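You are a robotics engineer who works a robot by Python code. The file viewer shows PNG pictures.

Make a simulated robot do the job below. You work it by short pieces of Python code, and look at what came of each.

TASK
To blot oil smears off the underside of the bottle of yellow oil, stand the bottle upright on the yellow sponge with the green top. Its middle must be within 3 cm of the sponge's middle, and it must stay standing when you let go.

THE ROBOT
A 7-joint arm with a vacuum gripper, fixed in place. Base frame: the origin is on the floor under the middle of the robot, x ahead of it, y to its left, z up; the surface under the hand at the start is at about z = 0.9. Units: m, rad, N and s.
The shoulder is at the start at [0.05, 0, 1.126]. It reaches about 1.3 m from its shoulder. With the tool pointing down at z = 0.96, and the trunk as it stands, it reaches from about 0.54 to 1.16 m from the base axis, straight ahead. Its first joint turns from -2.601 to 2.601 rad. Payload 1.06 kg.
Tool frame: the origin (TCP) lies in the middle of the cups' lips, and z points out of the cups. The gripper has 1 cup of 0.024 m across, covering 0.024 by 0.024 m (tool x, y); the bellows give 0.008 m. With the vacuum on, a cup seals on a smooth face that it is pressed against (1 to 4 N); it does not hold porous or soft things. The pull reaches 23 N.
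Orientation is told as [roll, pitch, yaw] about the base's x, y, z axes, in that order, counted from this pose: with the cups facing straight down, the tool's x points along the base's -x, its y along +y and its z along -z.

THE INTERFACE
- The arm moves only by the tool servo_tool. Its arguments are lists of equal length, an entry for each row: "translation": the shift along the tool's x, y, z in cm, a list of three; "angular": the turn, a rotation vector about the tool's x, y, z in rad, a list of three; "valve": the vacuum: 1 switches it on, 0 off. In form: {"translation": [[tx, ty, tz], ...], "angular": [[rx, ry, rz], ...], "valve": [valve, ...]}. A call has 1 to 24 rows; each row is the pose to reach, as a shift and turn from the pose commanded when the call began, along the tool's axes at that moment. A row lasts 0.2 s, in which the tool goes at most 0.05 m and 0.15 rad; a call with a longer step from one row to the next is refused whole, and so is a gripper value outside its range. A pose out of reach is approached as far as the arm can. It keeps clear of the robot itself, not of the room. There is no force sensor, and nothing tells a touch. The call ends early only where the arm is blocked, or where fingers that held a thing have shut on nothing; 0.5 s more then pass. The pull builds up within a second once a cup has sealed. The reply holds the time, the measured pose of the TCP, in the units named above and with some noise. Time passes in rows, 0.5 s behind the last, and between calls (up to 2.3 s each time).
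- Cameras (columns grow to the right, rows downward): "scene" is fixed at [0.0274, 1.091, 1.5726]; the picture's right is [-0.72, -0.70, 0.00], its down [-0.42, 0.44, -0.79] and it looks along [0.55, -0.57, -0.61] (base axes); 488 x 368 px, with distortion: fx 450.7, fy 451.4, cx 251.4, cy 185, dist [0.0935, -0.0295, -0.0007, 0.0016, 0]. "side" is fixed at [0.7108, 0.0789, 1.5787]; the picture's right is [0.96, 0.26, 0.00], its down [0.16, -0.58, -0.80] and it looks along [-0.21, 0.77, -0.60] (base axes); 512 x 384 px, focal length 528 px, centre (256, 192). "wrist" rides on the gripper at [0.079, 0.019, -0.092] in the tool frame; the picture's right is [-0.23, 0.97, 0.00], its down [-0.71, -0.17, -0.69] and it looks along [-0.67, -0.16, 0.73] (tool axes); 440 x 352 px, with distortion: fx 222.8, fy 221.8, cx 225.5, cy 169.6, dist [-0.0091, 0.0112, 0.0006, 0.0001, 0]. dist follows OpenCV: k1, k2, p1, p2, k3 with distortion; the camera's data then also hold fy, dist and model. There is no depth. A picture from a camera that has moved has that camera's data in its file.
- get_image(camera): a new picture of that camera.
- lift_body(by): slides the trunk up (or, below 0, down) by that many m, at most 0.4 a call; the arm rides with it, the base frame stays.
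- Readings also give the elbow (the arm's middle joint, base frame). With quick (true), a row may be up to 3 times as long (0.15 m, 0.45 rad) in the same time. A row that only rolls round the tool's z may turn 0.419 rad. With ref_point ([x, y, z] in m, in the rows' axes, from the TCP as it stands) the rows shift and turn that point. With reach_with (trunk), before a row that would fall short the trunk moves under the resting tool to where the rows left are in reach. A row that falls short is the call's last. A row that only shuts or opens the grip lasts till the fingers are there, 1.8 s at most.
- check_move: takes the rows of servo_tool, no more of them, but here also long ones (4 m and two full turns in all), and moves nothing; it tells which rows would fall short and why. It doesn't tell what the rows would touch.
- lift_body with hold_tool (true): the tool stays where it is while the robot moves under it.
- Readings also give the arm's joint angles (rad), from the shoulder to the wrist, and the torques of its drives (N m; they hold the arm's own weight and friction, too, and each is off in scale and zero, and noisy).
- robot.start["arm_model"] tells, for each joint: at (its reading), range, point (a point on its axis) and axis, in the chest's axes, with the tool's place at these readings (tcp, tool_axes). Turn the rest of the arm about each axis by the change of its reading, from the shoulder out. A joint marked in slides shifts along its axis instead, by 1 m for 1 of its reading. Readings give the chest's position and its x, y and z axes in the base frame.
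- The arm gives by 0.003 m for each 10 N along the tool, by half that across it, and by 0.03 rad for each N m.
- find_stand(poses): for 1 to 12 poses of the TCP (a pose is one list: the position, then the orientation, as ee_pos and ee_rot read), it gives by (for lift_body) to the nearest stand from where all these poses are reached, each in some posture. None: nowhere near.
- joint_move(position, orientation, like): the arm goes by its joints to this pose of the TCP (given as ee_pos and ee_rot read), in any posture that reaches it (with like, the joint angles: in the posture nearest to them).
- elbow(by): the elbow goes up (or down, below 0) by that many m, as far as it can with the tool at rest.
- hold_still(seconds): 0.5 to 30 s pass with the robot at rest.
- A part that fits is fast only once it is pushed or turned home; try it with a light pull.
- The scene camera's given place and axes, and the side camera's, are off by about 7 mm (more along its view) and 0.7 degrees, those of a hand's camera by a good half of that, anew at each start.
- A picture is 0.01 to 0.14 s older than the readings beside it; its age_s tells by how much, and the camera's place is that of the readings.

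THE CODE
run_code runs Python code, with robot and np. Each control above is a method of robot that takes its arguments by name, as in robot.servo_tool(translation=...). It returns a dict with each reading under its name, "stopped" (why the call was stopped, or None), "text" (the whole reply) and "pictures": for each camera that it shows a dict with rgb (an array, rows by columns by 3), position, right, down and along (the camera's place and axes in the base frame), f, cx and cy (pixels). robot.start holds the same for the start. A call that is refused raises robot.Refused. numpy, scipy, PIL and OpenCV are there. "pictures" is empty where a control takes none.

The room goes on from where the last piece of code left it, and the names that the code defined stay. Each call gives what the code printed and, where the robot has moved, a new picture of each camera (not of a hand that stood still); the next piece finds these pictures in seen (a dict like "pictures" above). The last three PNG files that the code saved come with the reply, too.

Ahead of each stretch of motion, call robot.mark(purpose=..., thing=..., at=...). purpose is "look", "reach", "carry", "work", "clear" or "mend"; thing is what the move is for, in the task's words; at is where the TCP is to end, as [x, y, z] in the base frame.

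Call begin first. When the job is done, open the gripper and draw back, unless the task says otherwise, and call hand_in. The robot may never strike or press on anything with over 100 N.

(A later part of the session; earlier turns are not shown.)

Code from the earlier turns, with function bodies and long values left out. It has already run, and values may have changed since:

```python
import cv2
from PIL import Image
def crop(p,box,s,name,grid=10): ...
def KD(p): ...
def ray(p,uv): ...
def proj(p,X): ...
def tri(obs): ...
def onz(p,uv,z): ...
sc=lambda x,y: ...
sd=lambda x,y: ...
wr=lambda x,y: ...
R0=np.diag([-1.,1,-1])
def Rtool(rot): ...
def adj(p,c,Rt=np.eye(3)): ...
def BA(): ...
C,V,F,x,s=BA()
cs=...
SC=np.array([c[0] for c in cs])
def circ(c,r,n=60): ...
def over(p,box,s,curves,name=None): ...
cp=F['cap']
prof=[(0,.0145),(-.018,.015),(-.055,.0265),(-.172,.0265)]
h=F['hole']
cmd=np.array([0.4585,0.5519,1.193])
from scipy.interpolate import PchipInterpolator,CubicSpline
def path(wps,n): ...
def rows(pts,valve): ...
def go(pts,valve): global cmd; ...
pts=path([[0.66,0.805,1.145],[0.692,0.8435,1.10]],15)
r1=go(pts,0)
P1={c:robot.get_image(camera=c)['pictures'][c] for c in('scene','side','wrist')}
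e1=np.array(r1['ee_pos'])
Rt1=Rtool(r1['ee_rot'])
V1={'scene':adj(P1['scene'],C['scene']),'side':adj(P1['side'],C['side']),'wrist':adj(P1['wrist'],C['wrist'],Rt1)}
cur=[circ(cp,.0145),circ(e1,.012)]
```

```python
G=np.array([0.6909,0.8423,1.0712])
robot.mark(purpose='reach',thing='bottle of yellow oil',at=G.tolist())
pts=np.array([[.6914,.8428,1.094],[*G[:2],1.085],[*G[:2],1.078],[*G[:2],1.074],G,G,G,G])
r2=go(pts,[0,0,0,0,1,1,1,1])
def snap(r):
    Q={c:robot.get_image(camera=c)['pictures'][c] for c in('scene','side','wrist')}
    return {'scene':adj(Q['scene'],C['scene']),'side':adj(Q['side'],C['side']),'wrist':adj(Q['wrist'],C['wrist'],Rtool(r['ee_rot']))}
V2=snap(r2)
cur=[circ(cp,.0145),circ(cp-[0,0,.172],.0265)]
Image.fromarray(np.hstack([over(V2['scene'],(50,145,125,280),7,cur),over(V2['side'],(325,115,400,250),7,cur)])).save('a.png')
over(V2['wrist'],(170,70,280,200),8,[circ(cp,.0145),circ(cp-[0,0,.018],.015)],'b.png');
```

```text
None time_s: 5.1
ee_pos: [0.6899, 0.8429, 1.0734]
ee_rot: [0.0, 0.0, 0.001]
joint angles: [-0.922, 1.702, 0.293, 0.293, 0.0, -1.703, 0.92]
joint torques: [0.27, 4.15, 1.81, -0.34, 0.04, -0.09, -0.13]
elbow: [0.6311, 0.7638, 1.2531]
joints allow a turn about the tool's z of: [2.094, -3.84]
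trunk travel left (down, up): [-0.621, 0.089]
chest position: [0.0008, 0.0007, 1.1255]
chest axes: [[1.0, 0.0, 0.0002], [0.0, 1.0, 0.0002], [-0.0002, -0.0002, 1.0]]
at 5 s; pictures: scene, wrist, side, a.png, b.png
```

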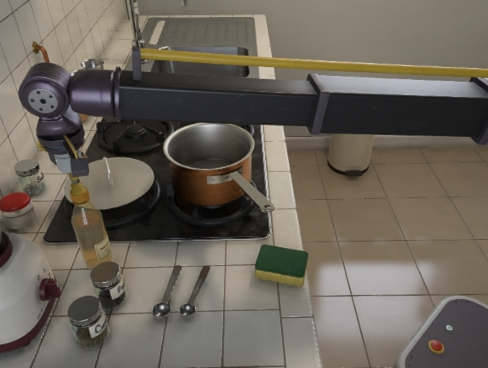

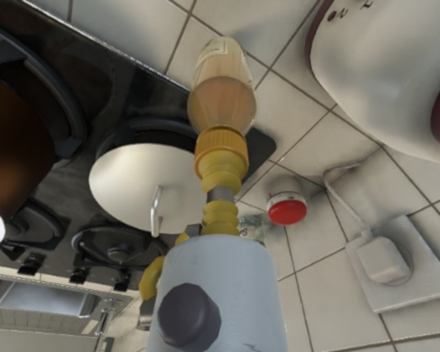

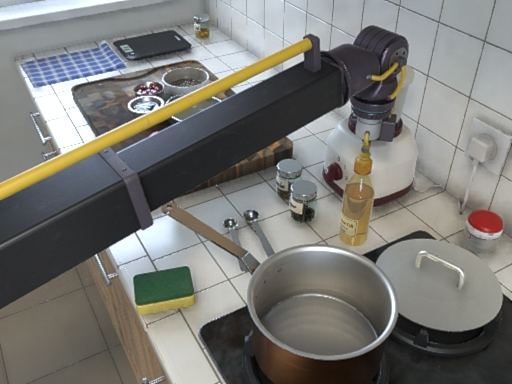

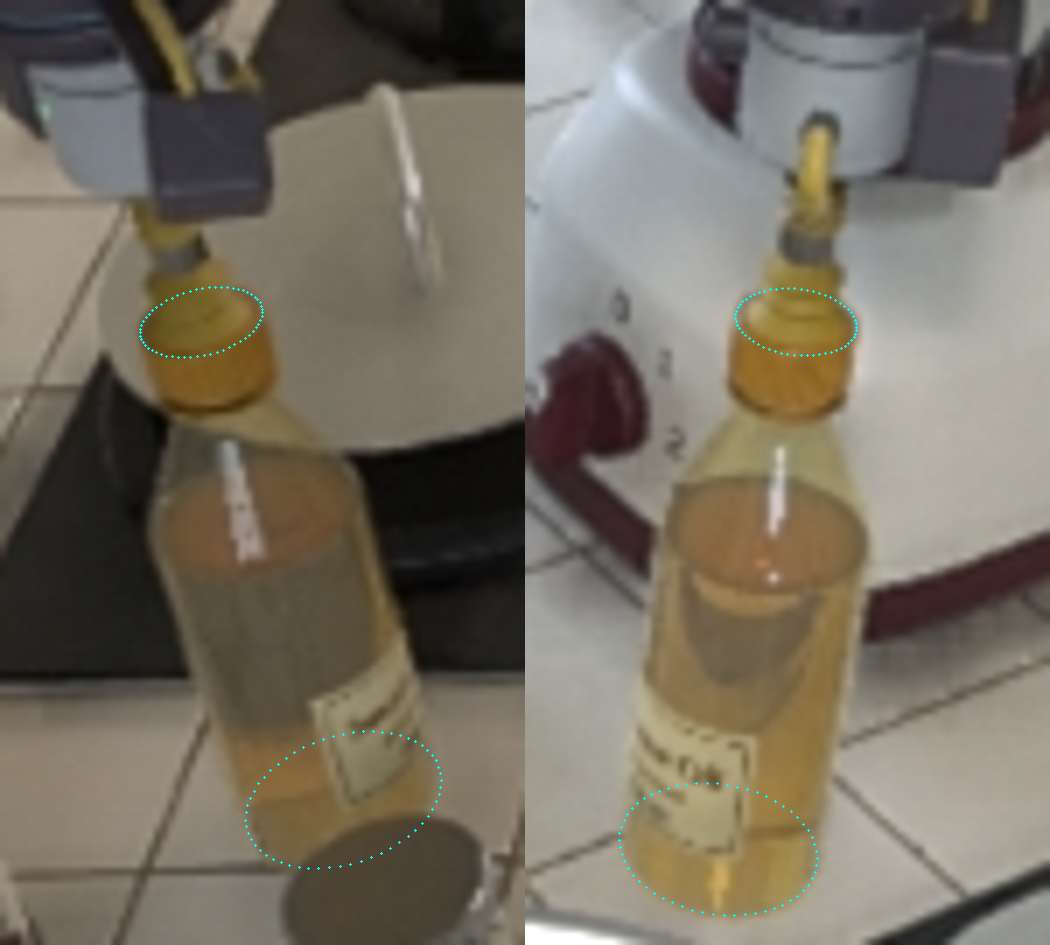

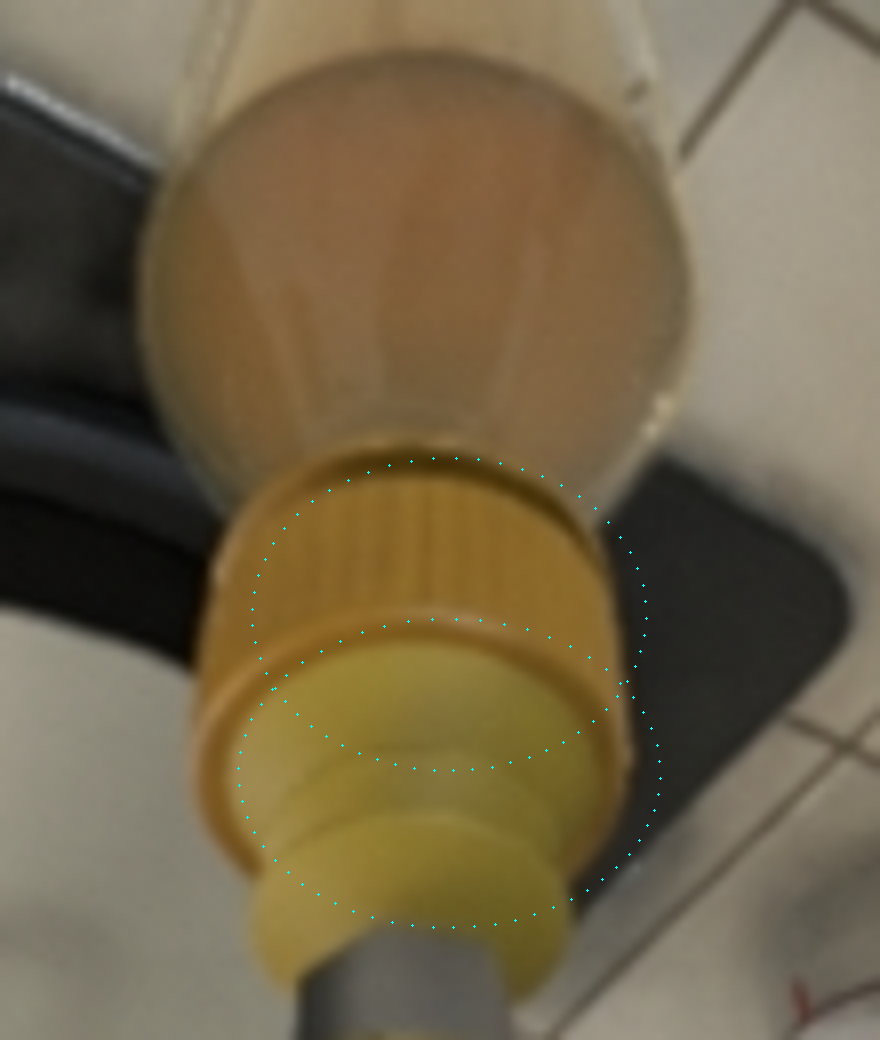

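```python
robot.mark(purpose='carry',thing='bottle of yellow oil',at=[0.683,0.835,1.145])
pts=path([[*G[:2],1.10],[0.683,0.835,1.145]],7)
r3=go(pts,1)
V3=snap(r3);e=np.array(r3['ee_pos'])
cur=[circ(e+[0,0,.002],.0145),circ(e-[0,0,.170],.0265)]
Image.fromarray(np.hstack([over(V3['scene'],(35,120,125,275),6,cur),over(V3['side'],(320,95,410,250),6,cur)])).save('a.png')
over(V3['wrist'],(170,70,280,200),8,[],'b.png');
```

```text
None time_s: 7.0
ee_pos: [0.6824, 0.8346, 1.1443]
ee_rot: [-0.001, 0.0, 0.001]
joint angles: [-0.922, 1.77, 0.293, 0.293, 0.0, -1.772, 0.922]
joint torques: [0.09, 9.75, 3.77, 1.42, -0.03, -0.05, -0.11]
elbow: [0.6234, 0.7537, 1.3179]
joints allow a turn about the tool's z of: [2.094, -3.84]
trunk travel left (down, up): [-0.621, 0.089]
chest position: [0.0011, 0.001, 1.1255]
chest axes: [[1.0, 0.0, -0.0001], [0.0, 1.0, -0.0002], [0.0001, 0.0002, 1.0]]
at 7 s; pictures: scene, wrist, side, a.png, b.png
```

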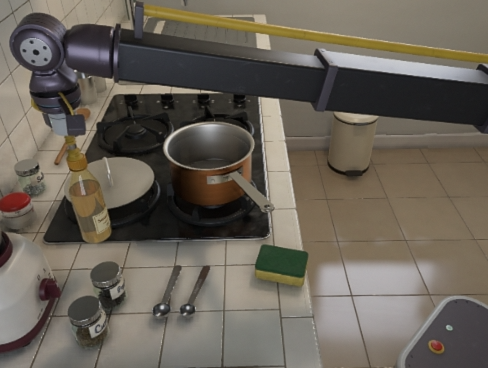

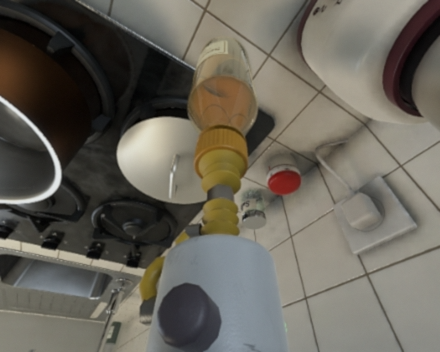

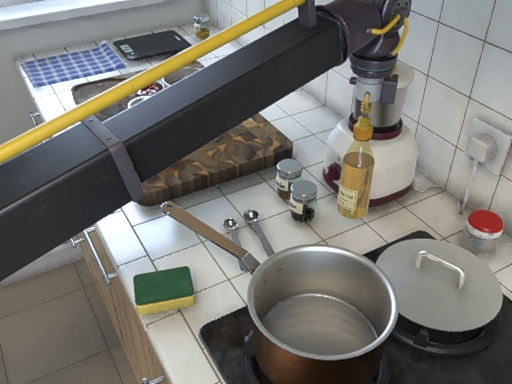

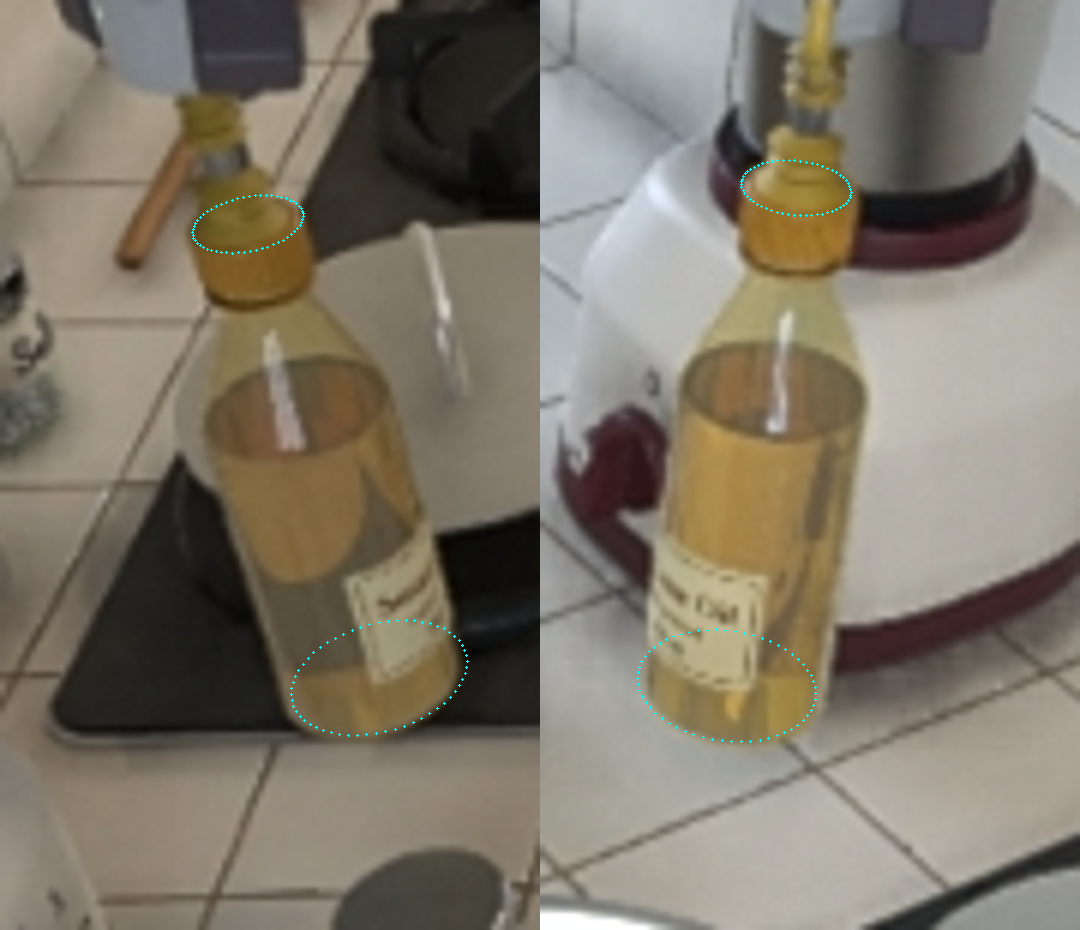

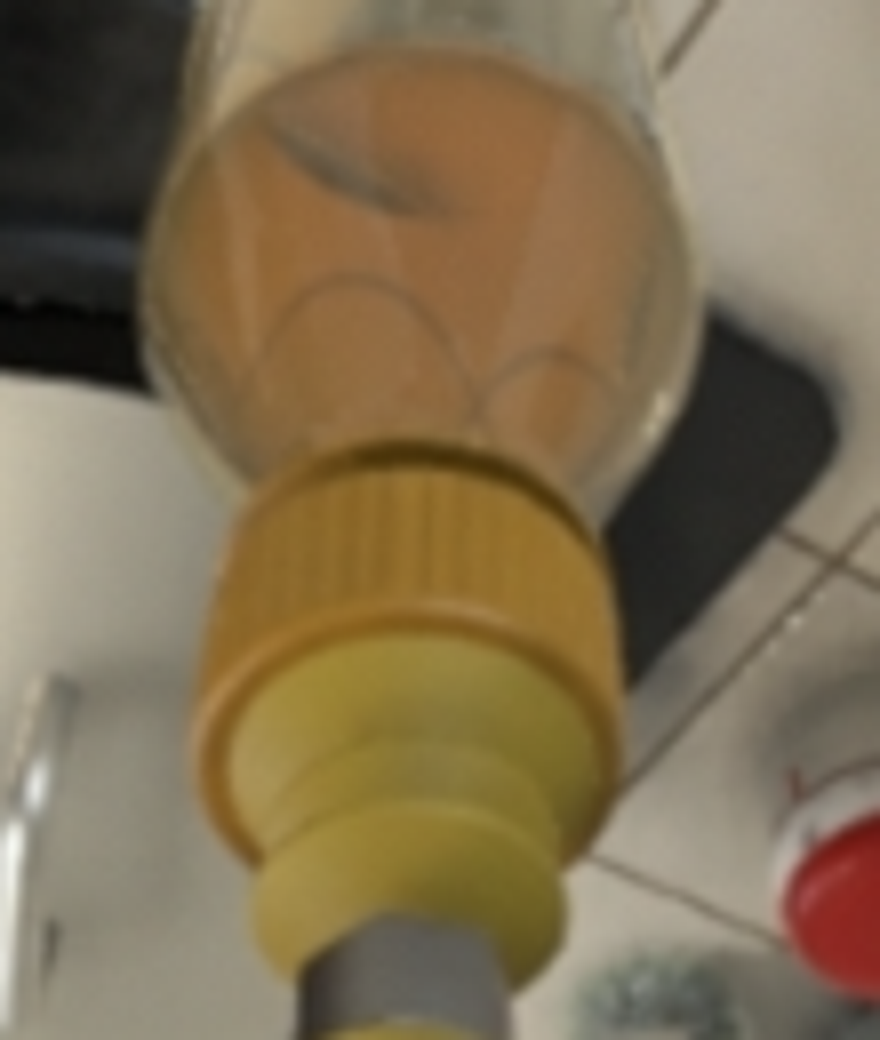

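```python
pts=path([[0.60,0.783,1.15],[0.43,0.728,1.145],[0.365,0.685,1.137],[0.355,0.63,1.127],[0.383,0.602,1.118]],22)
def segd(p,a,b):
    t=np.clip((p-a)@(b-a)/((b-a)@(b-a)),0,1);return np.linalg.norm(p-a-t[:,None]*(b-a),axis=1)
hd=segd(pts[:,:2],F['hole'][:2],np.array([.555,.5943]))-.013-.0265
pj=np.linalg.norm(pts[:,:2]-F['pep'][:2],axis=1)-.026-.0265
pt=np.linalg.norm(pts[:,:2]-[.6726,.5531],axis=1)-.105-.0265
st=np.linalg.norm(np.diff(np.vstack([cmd,pts]),axis=0),axis=1).max()
print(hd.round(3),pj.min(),pt.min(),st)
assert hd.min()>.012 and pj.min()>.025 and pt.min()>.03
robot.mark(purpose='carry',thing='bottle of yellow oil',at=[0.3995,0.606,1.105])
r4=go(pts,1)
V4=snap(r4);e=np.array(r4['ee_pos'])
cur=[circ(e+[0,0,.001],.0145),circ(e-[0,0,.172],.0265),SC]
Image.fromarray(np.hstack([over(V4['scene'],(240,150,340,300),6,cur),over(V4['side'],(105,180,205,330),6,cur)])).save('a.png')
over(V4['wrist'],(150,10,350,200),5,[circ(F['hole'],.013),SC],'b.png');
```

```text
[0.231 0.225 0.215 0.201 0.185 0.167 0.149 0.131 0.113 0.094 0.075 0.056
 0.04  0.033 0.031 0.026 0.026 0.028 0.025 0.02  0.017 0.017] 0.0371387436851002 0.10905753155689848 0.03372019596698834
None time_s: 11.6
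ee_pos: [0.3824, 0.6016, 1.1176]
ee_rot: [0.0, 0.0, 0.001]
joint angles: [-1.066, 1.834, 0.115, 0.117, 0.0, -1.834, 1.065]
joint torques: [-0.3, 6.2, 5.66, 1.64, -0.07, 0.01, -0.08]
elbow: [0.3324, 0.5182, 1.2833]
joints allow a turn about the tool's z of: [1.92, -4.014]
trunk travel left (down, up): [-0.621, 0.089]
chest position: [0.0011, 0.001, 1.1255]
chest axes: [[1.0, 0.0, -0.0001], [0.0, 1.0, -0.0002], [0.0001, 0.0002, 1.0]]
at 12 s; pictures: scene, wrist, side, a.png, b.png
```

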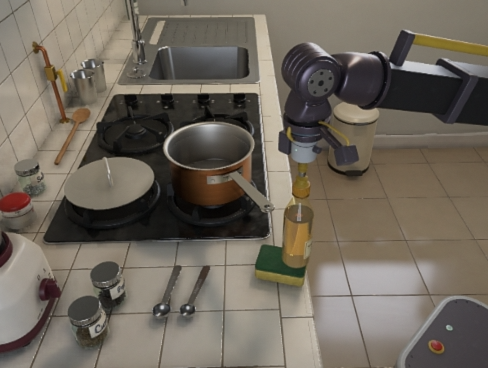

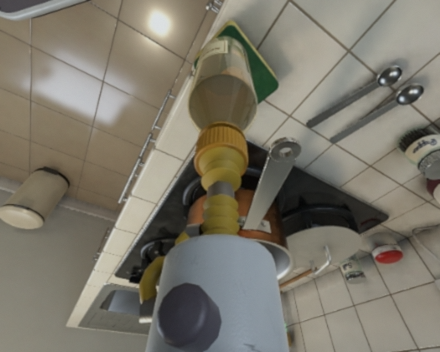

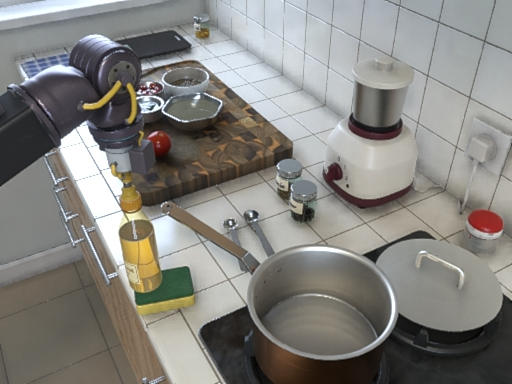

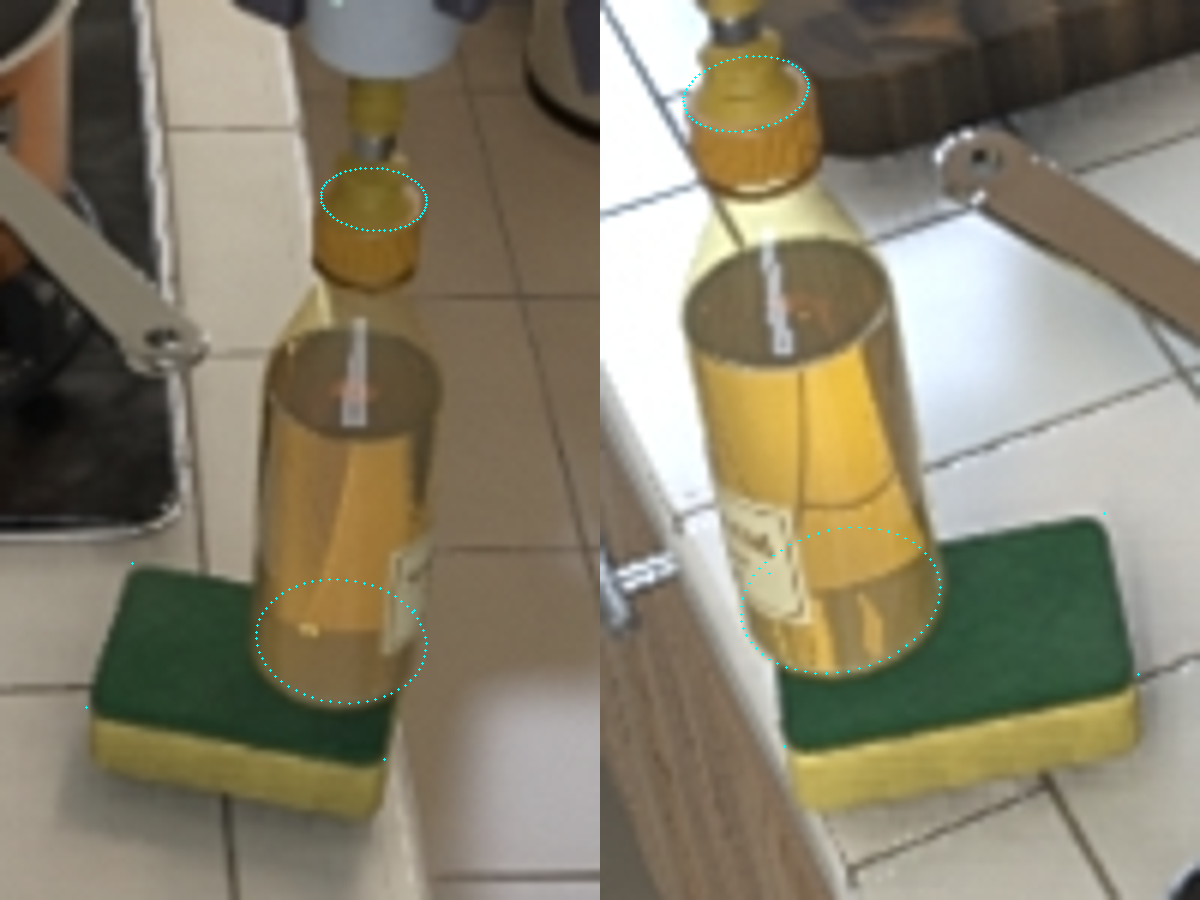

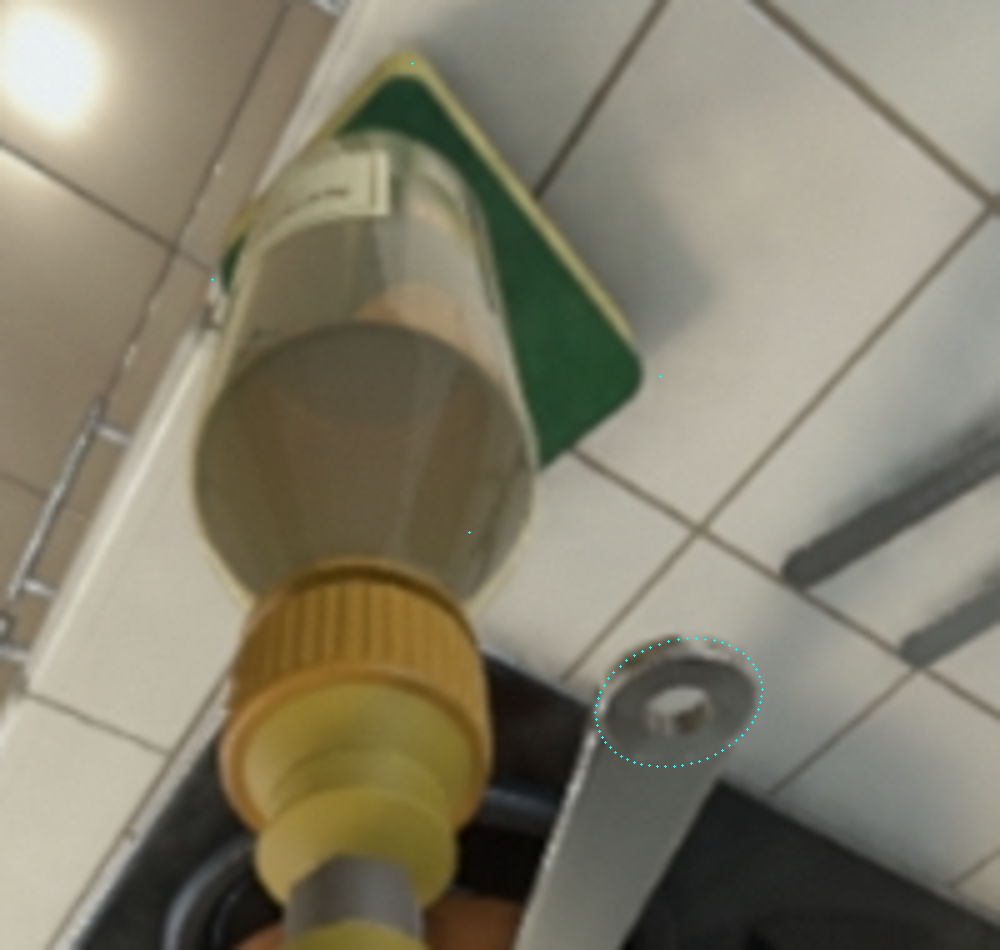

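```python
T=np.array([0.400,0.606,1.1025])
robot.mark(purpose='carry',thing='bottle of yellow oil',at=T.tolist())
pts=np.array([[.386,.6027,1.117],[.392,.6041,1.1145],[.3975,.6054,1.112],[.400,.606,1.109],[.400,.606,1.106],[.400,.606,1.104],T])
r5=go(pts,1)
V5=snap(r5);e=np.array(r5['ee_pos'])
cur=[circ(e+[0,0,.001],.0145),circ(e-[0,0,.172],.0265),SC]
Image.fromarray(np.hstack([over(V5['scene'],(240,150,340,300),6,cur),over(V5['side'],(105,180,205,330),6,cur)])).save('a.png')
Image.fromarray(np.hstack([over(v['wrist'],(170,10,310,240),4,[]) for v in(V4,V5)])).save('b.png')
```

```text
None time_s: 13.3
ee_pos: [0.3997, 0.6055, 1.1051]
ee_rot: [0.0, 0.0, 0.001]
joint angles: [-1.047, 1.812, 0.12, 0.12, 0.0, -1.812, 1.047]
joint torques: [0.4, 0.74, 2.39, -1.18, 0.0, -0.05, -0.1]
elbow: [0.3513, 0.5249, 1.2737]
joints allow a turn about the tool's z of: [1.92, -4.014]
trunk travel left (down, up): [-0.621, 0.089]
chest position: [0.0008, 0.0006, 1.1255]
chest axes: [[1.0, 0.0, 0.0002], [0.0, 1.0, 0.0002], [-0.0002, -0.0002, 1.0]]
at 13 s; pictures: scene, wrist, side, a.png, b.png
```

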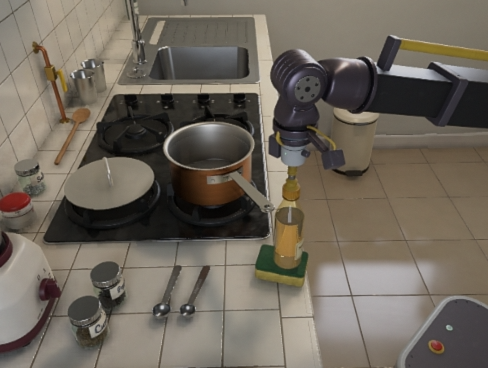

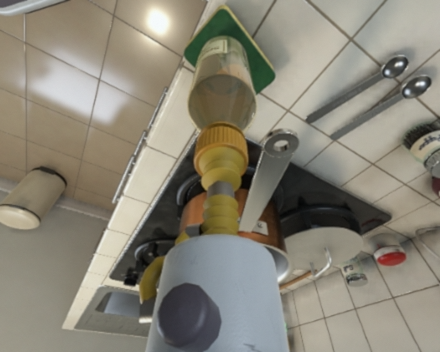

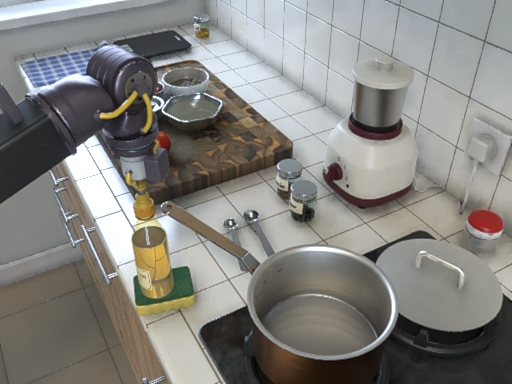

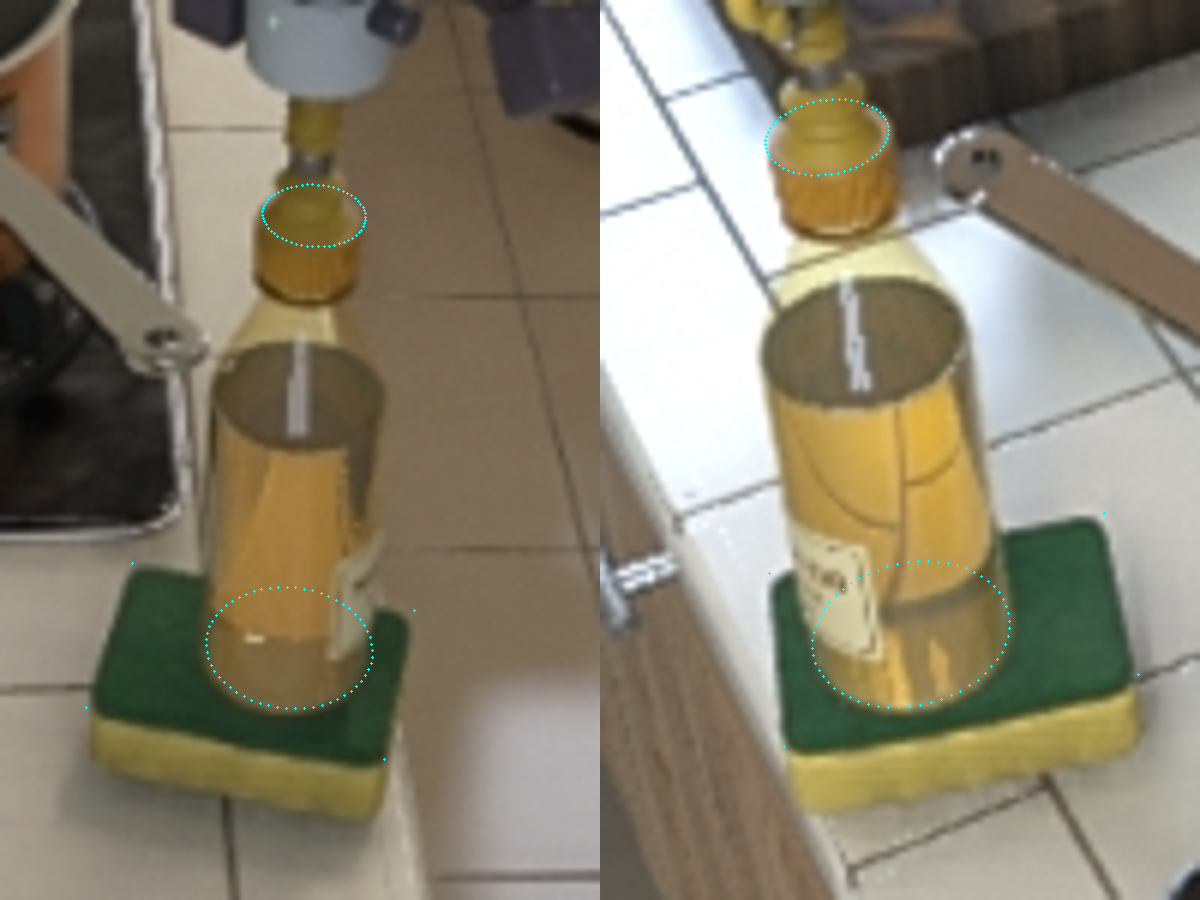

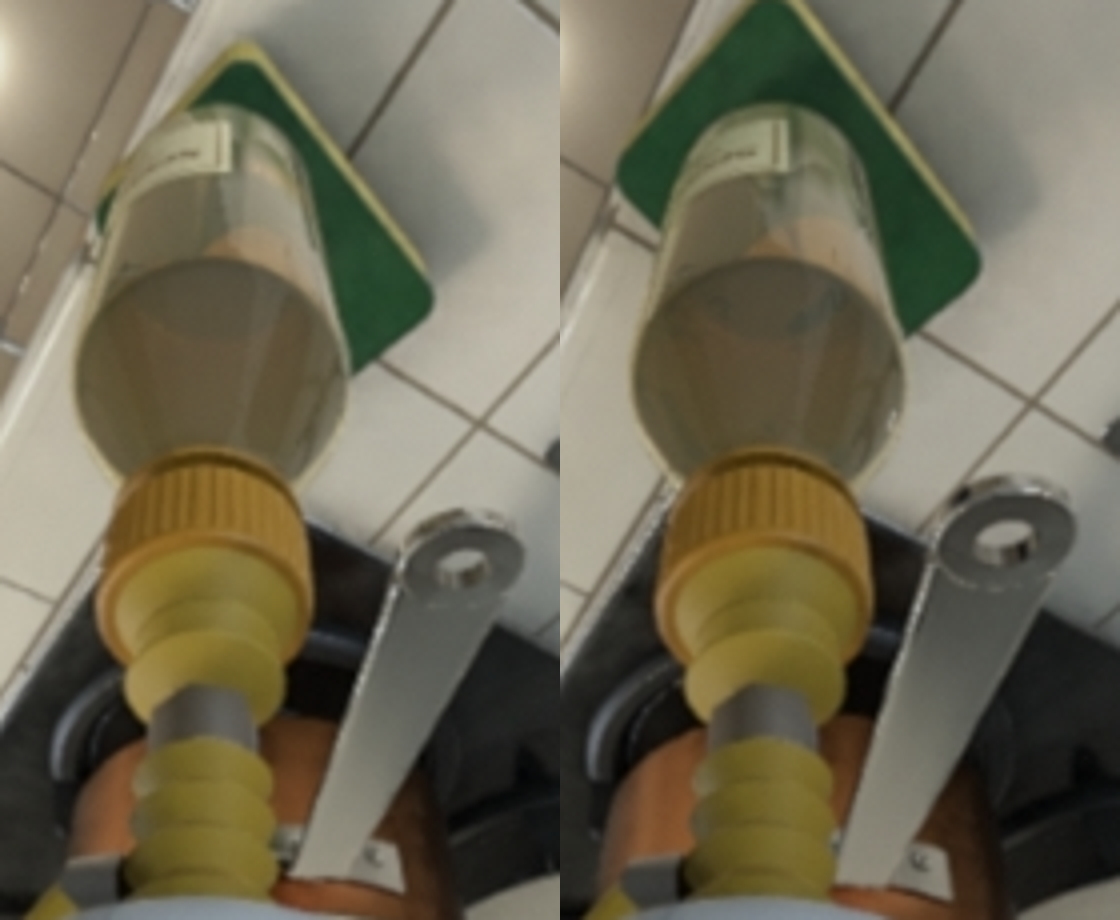

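```python
robot.mark(purpose='clear',thing='bottle of yellow oil',at=[0.400,0.606,1.21])
zs=[1.1035,1.104,1.104,1.104,1.106,1.111,1.122,1.142,1.168,1.192,1.206,1.21]
r6=go(np.array([[.400,.606,z] for z in zs]),0)
V6=snap(r6)
cur=[circ(e+[0,0,.001],.0145),circ(e-[0,0,.172],.0265),SC]
Image.fromarray(np.hstack([over(V6['scene'],(240,150,340,300),6,cur),over(V6['side'],(105,180,205,330),6,cur)])).save('a.png')
```

```text
None time_s: 16.6
ee_pos: [0.4017, 0.6046, 1.2097]
ee_rot: [0.0, 0.0, 0.001]
joint angles: [-1.045, 1.948, 0.136, 0.136, 0.0, -1.95, 1.044]
joint torques: [-0.31, 20.29, 13.41, 8.56, 0.03, -0.06, -0.1]
elbow: [0.3557, 0.5239, 1.3673]
joints allow a turn about the tool's z of: [1.92, -0.873]
trunk travel left (down, up): [-0.621, 0.089]
chest position: [0.001, 0.001, 1.1255]
chest axes: [[1.0, 0.0, 0.0], [0.0, 1.0, -0.0002], [0.0, 0.0002, 1.0]]
at 17 s; pictures: scene, wrist, side, a.png
```

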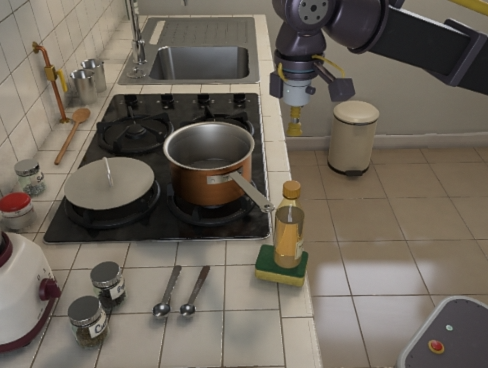

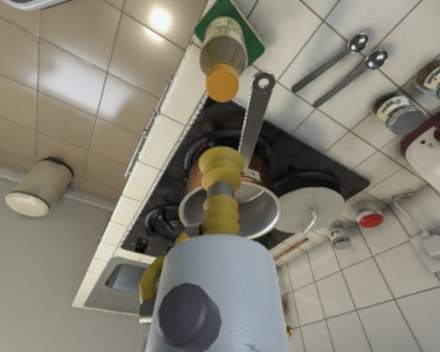

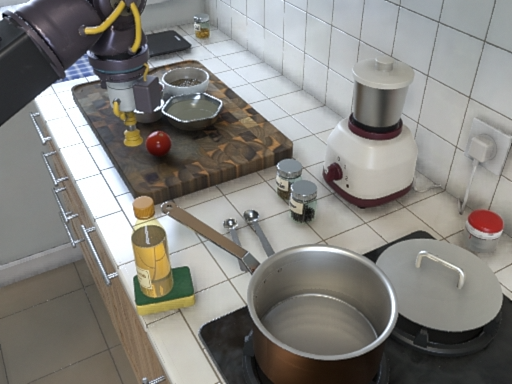

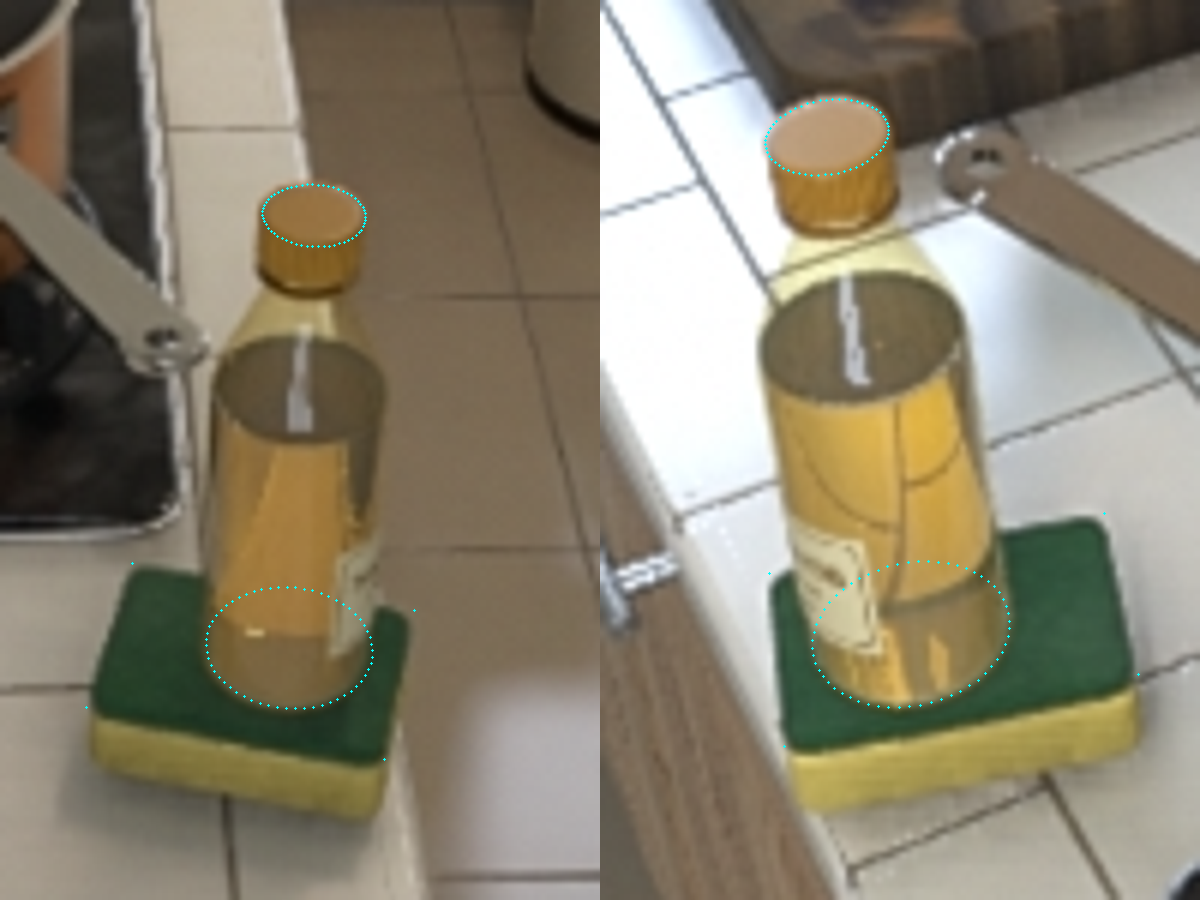

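```python
V7=snap(r6)
Image.fromarray(np.hstack([over(V7['scene'],(240,150,340,300),6,cur),over(V7['side'],(105,180,205,330),6,cur)])).save('a.png')
c,_=tri([(V7['scene'],(240+313/6-.5,150+213/6-.5)),(V7['side'],(105+228/6-.5,180+134/6-.5))])
print(c,_,'offset',np.linalg.norm(c[:2]-SC.mean(0)[:2]))
```

```text
[0.4    0.6057 1.1067] [0.0, 0.0] offset 0.01108518155015962
at 17 s; pictures: a.png
```

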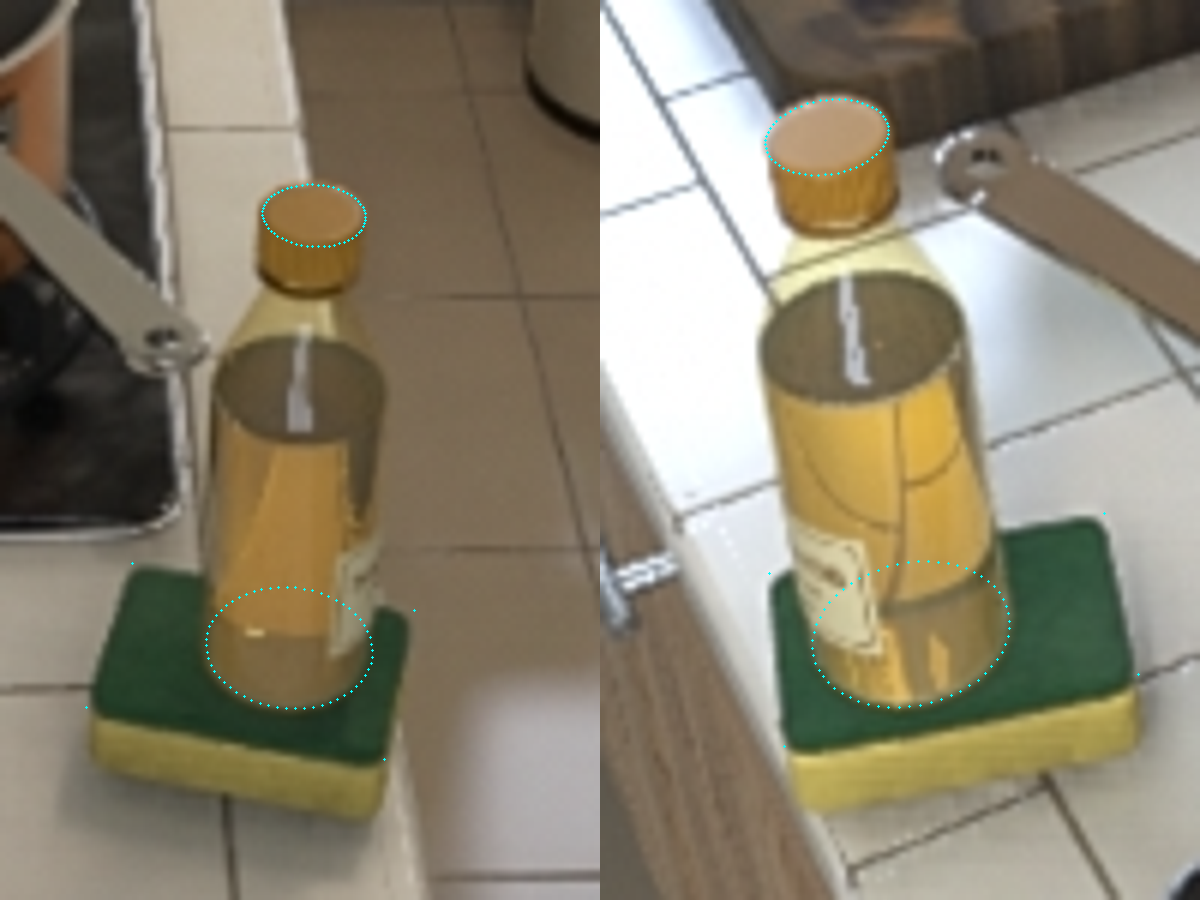

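Request:
hand_in()

```text
Handed in.
```

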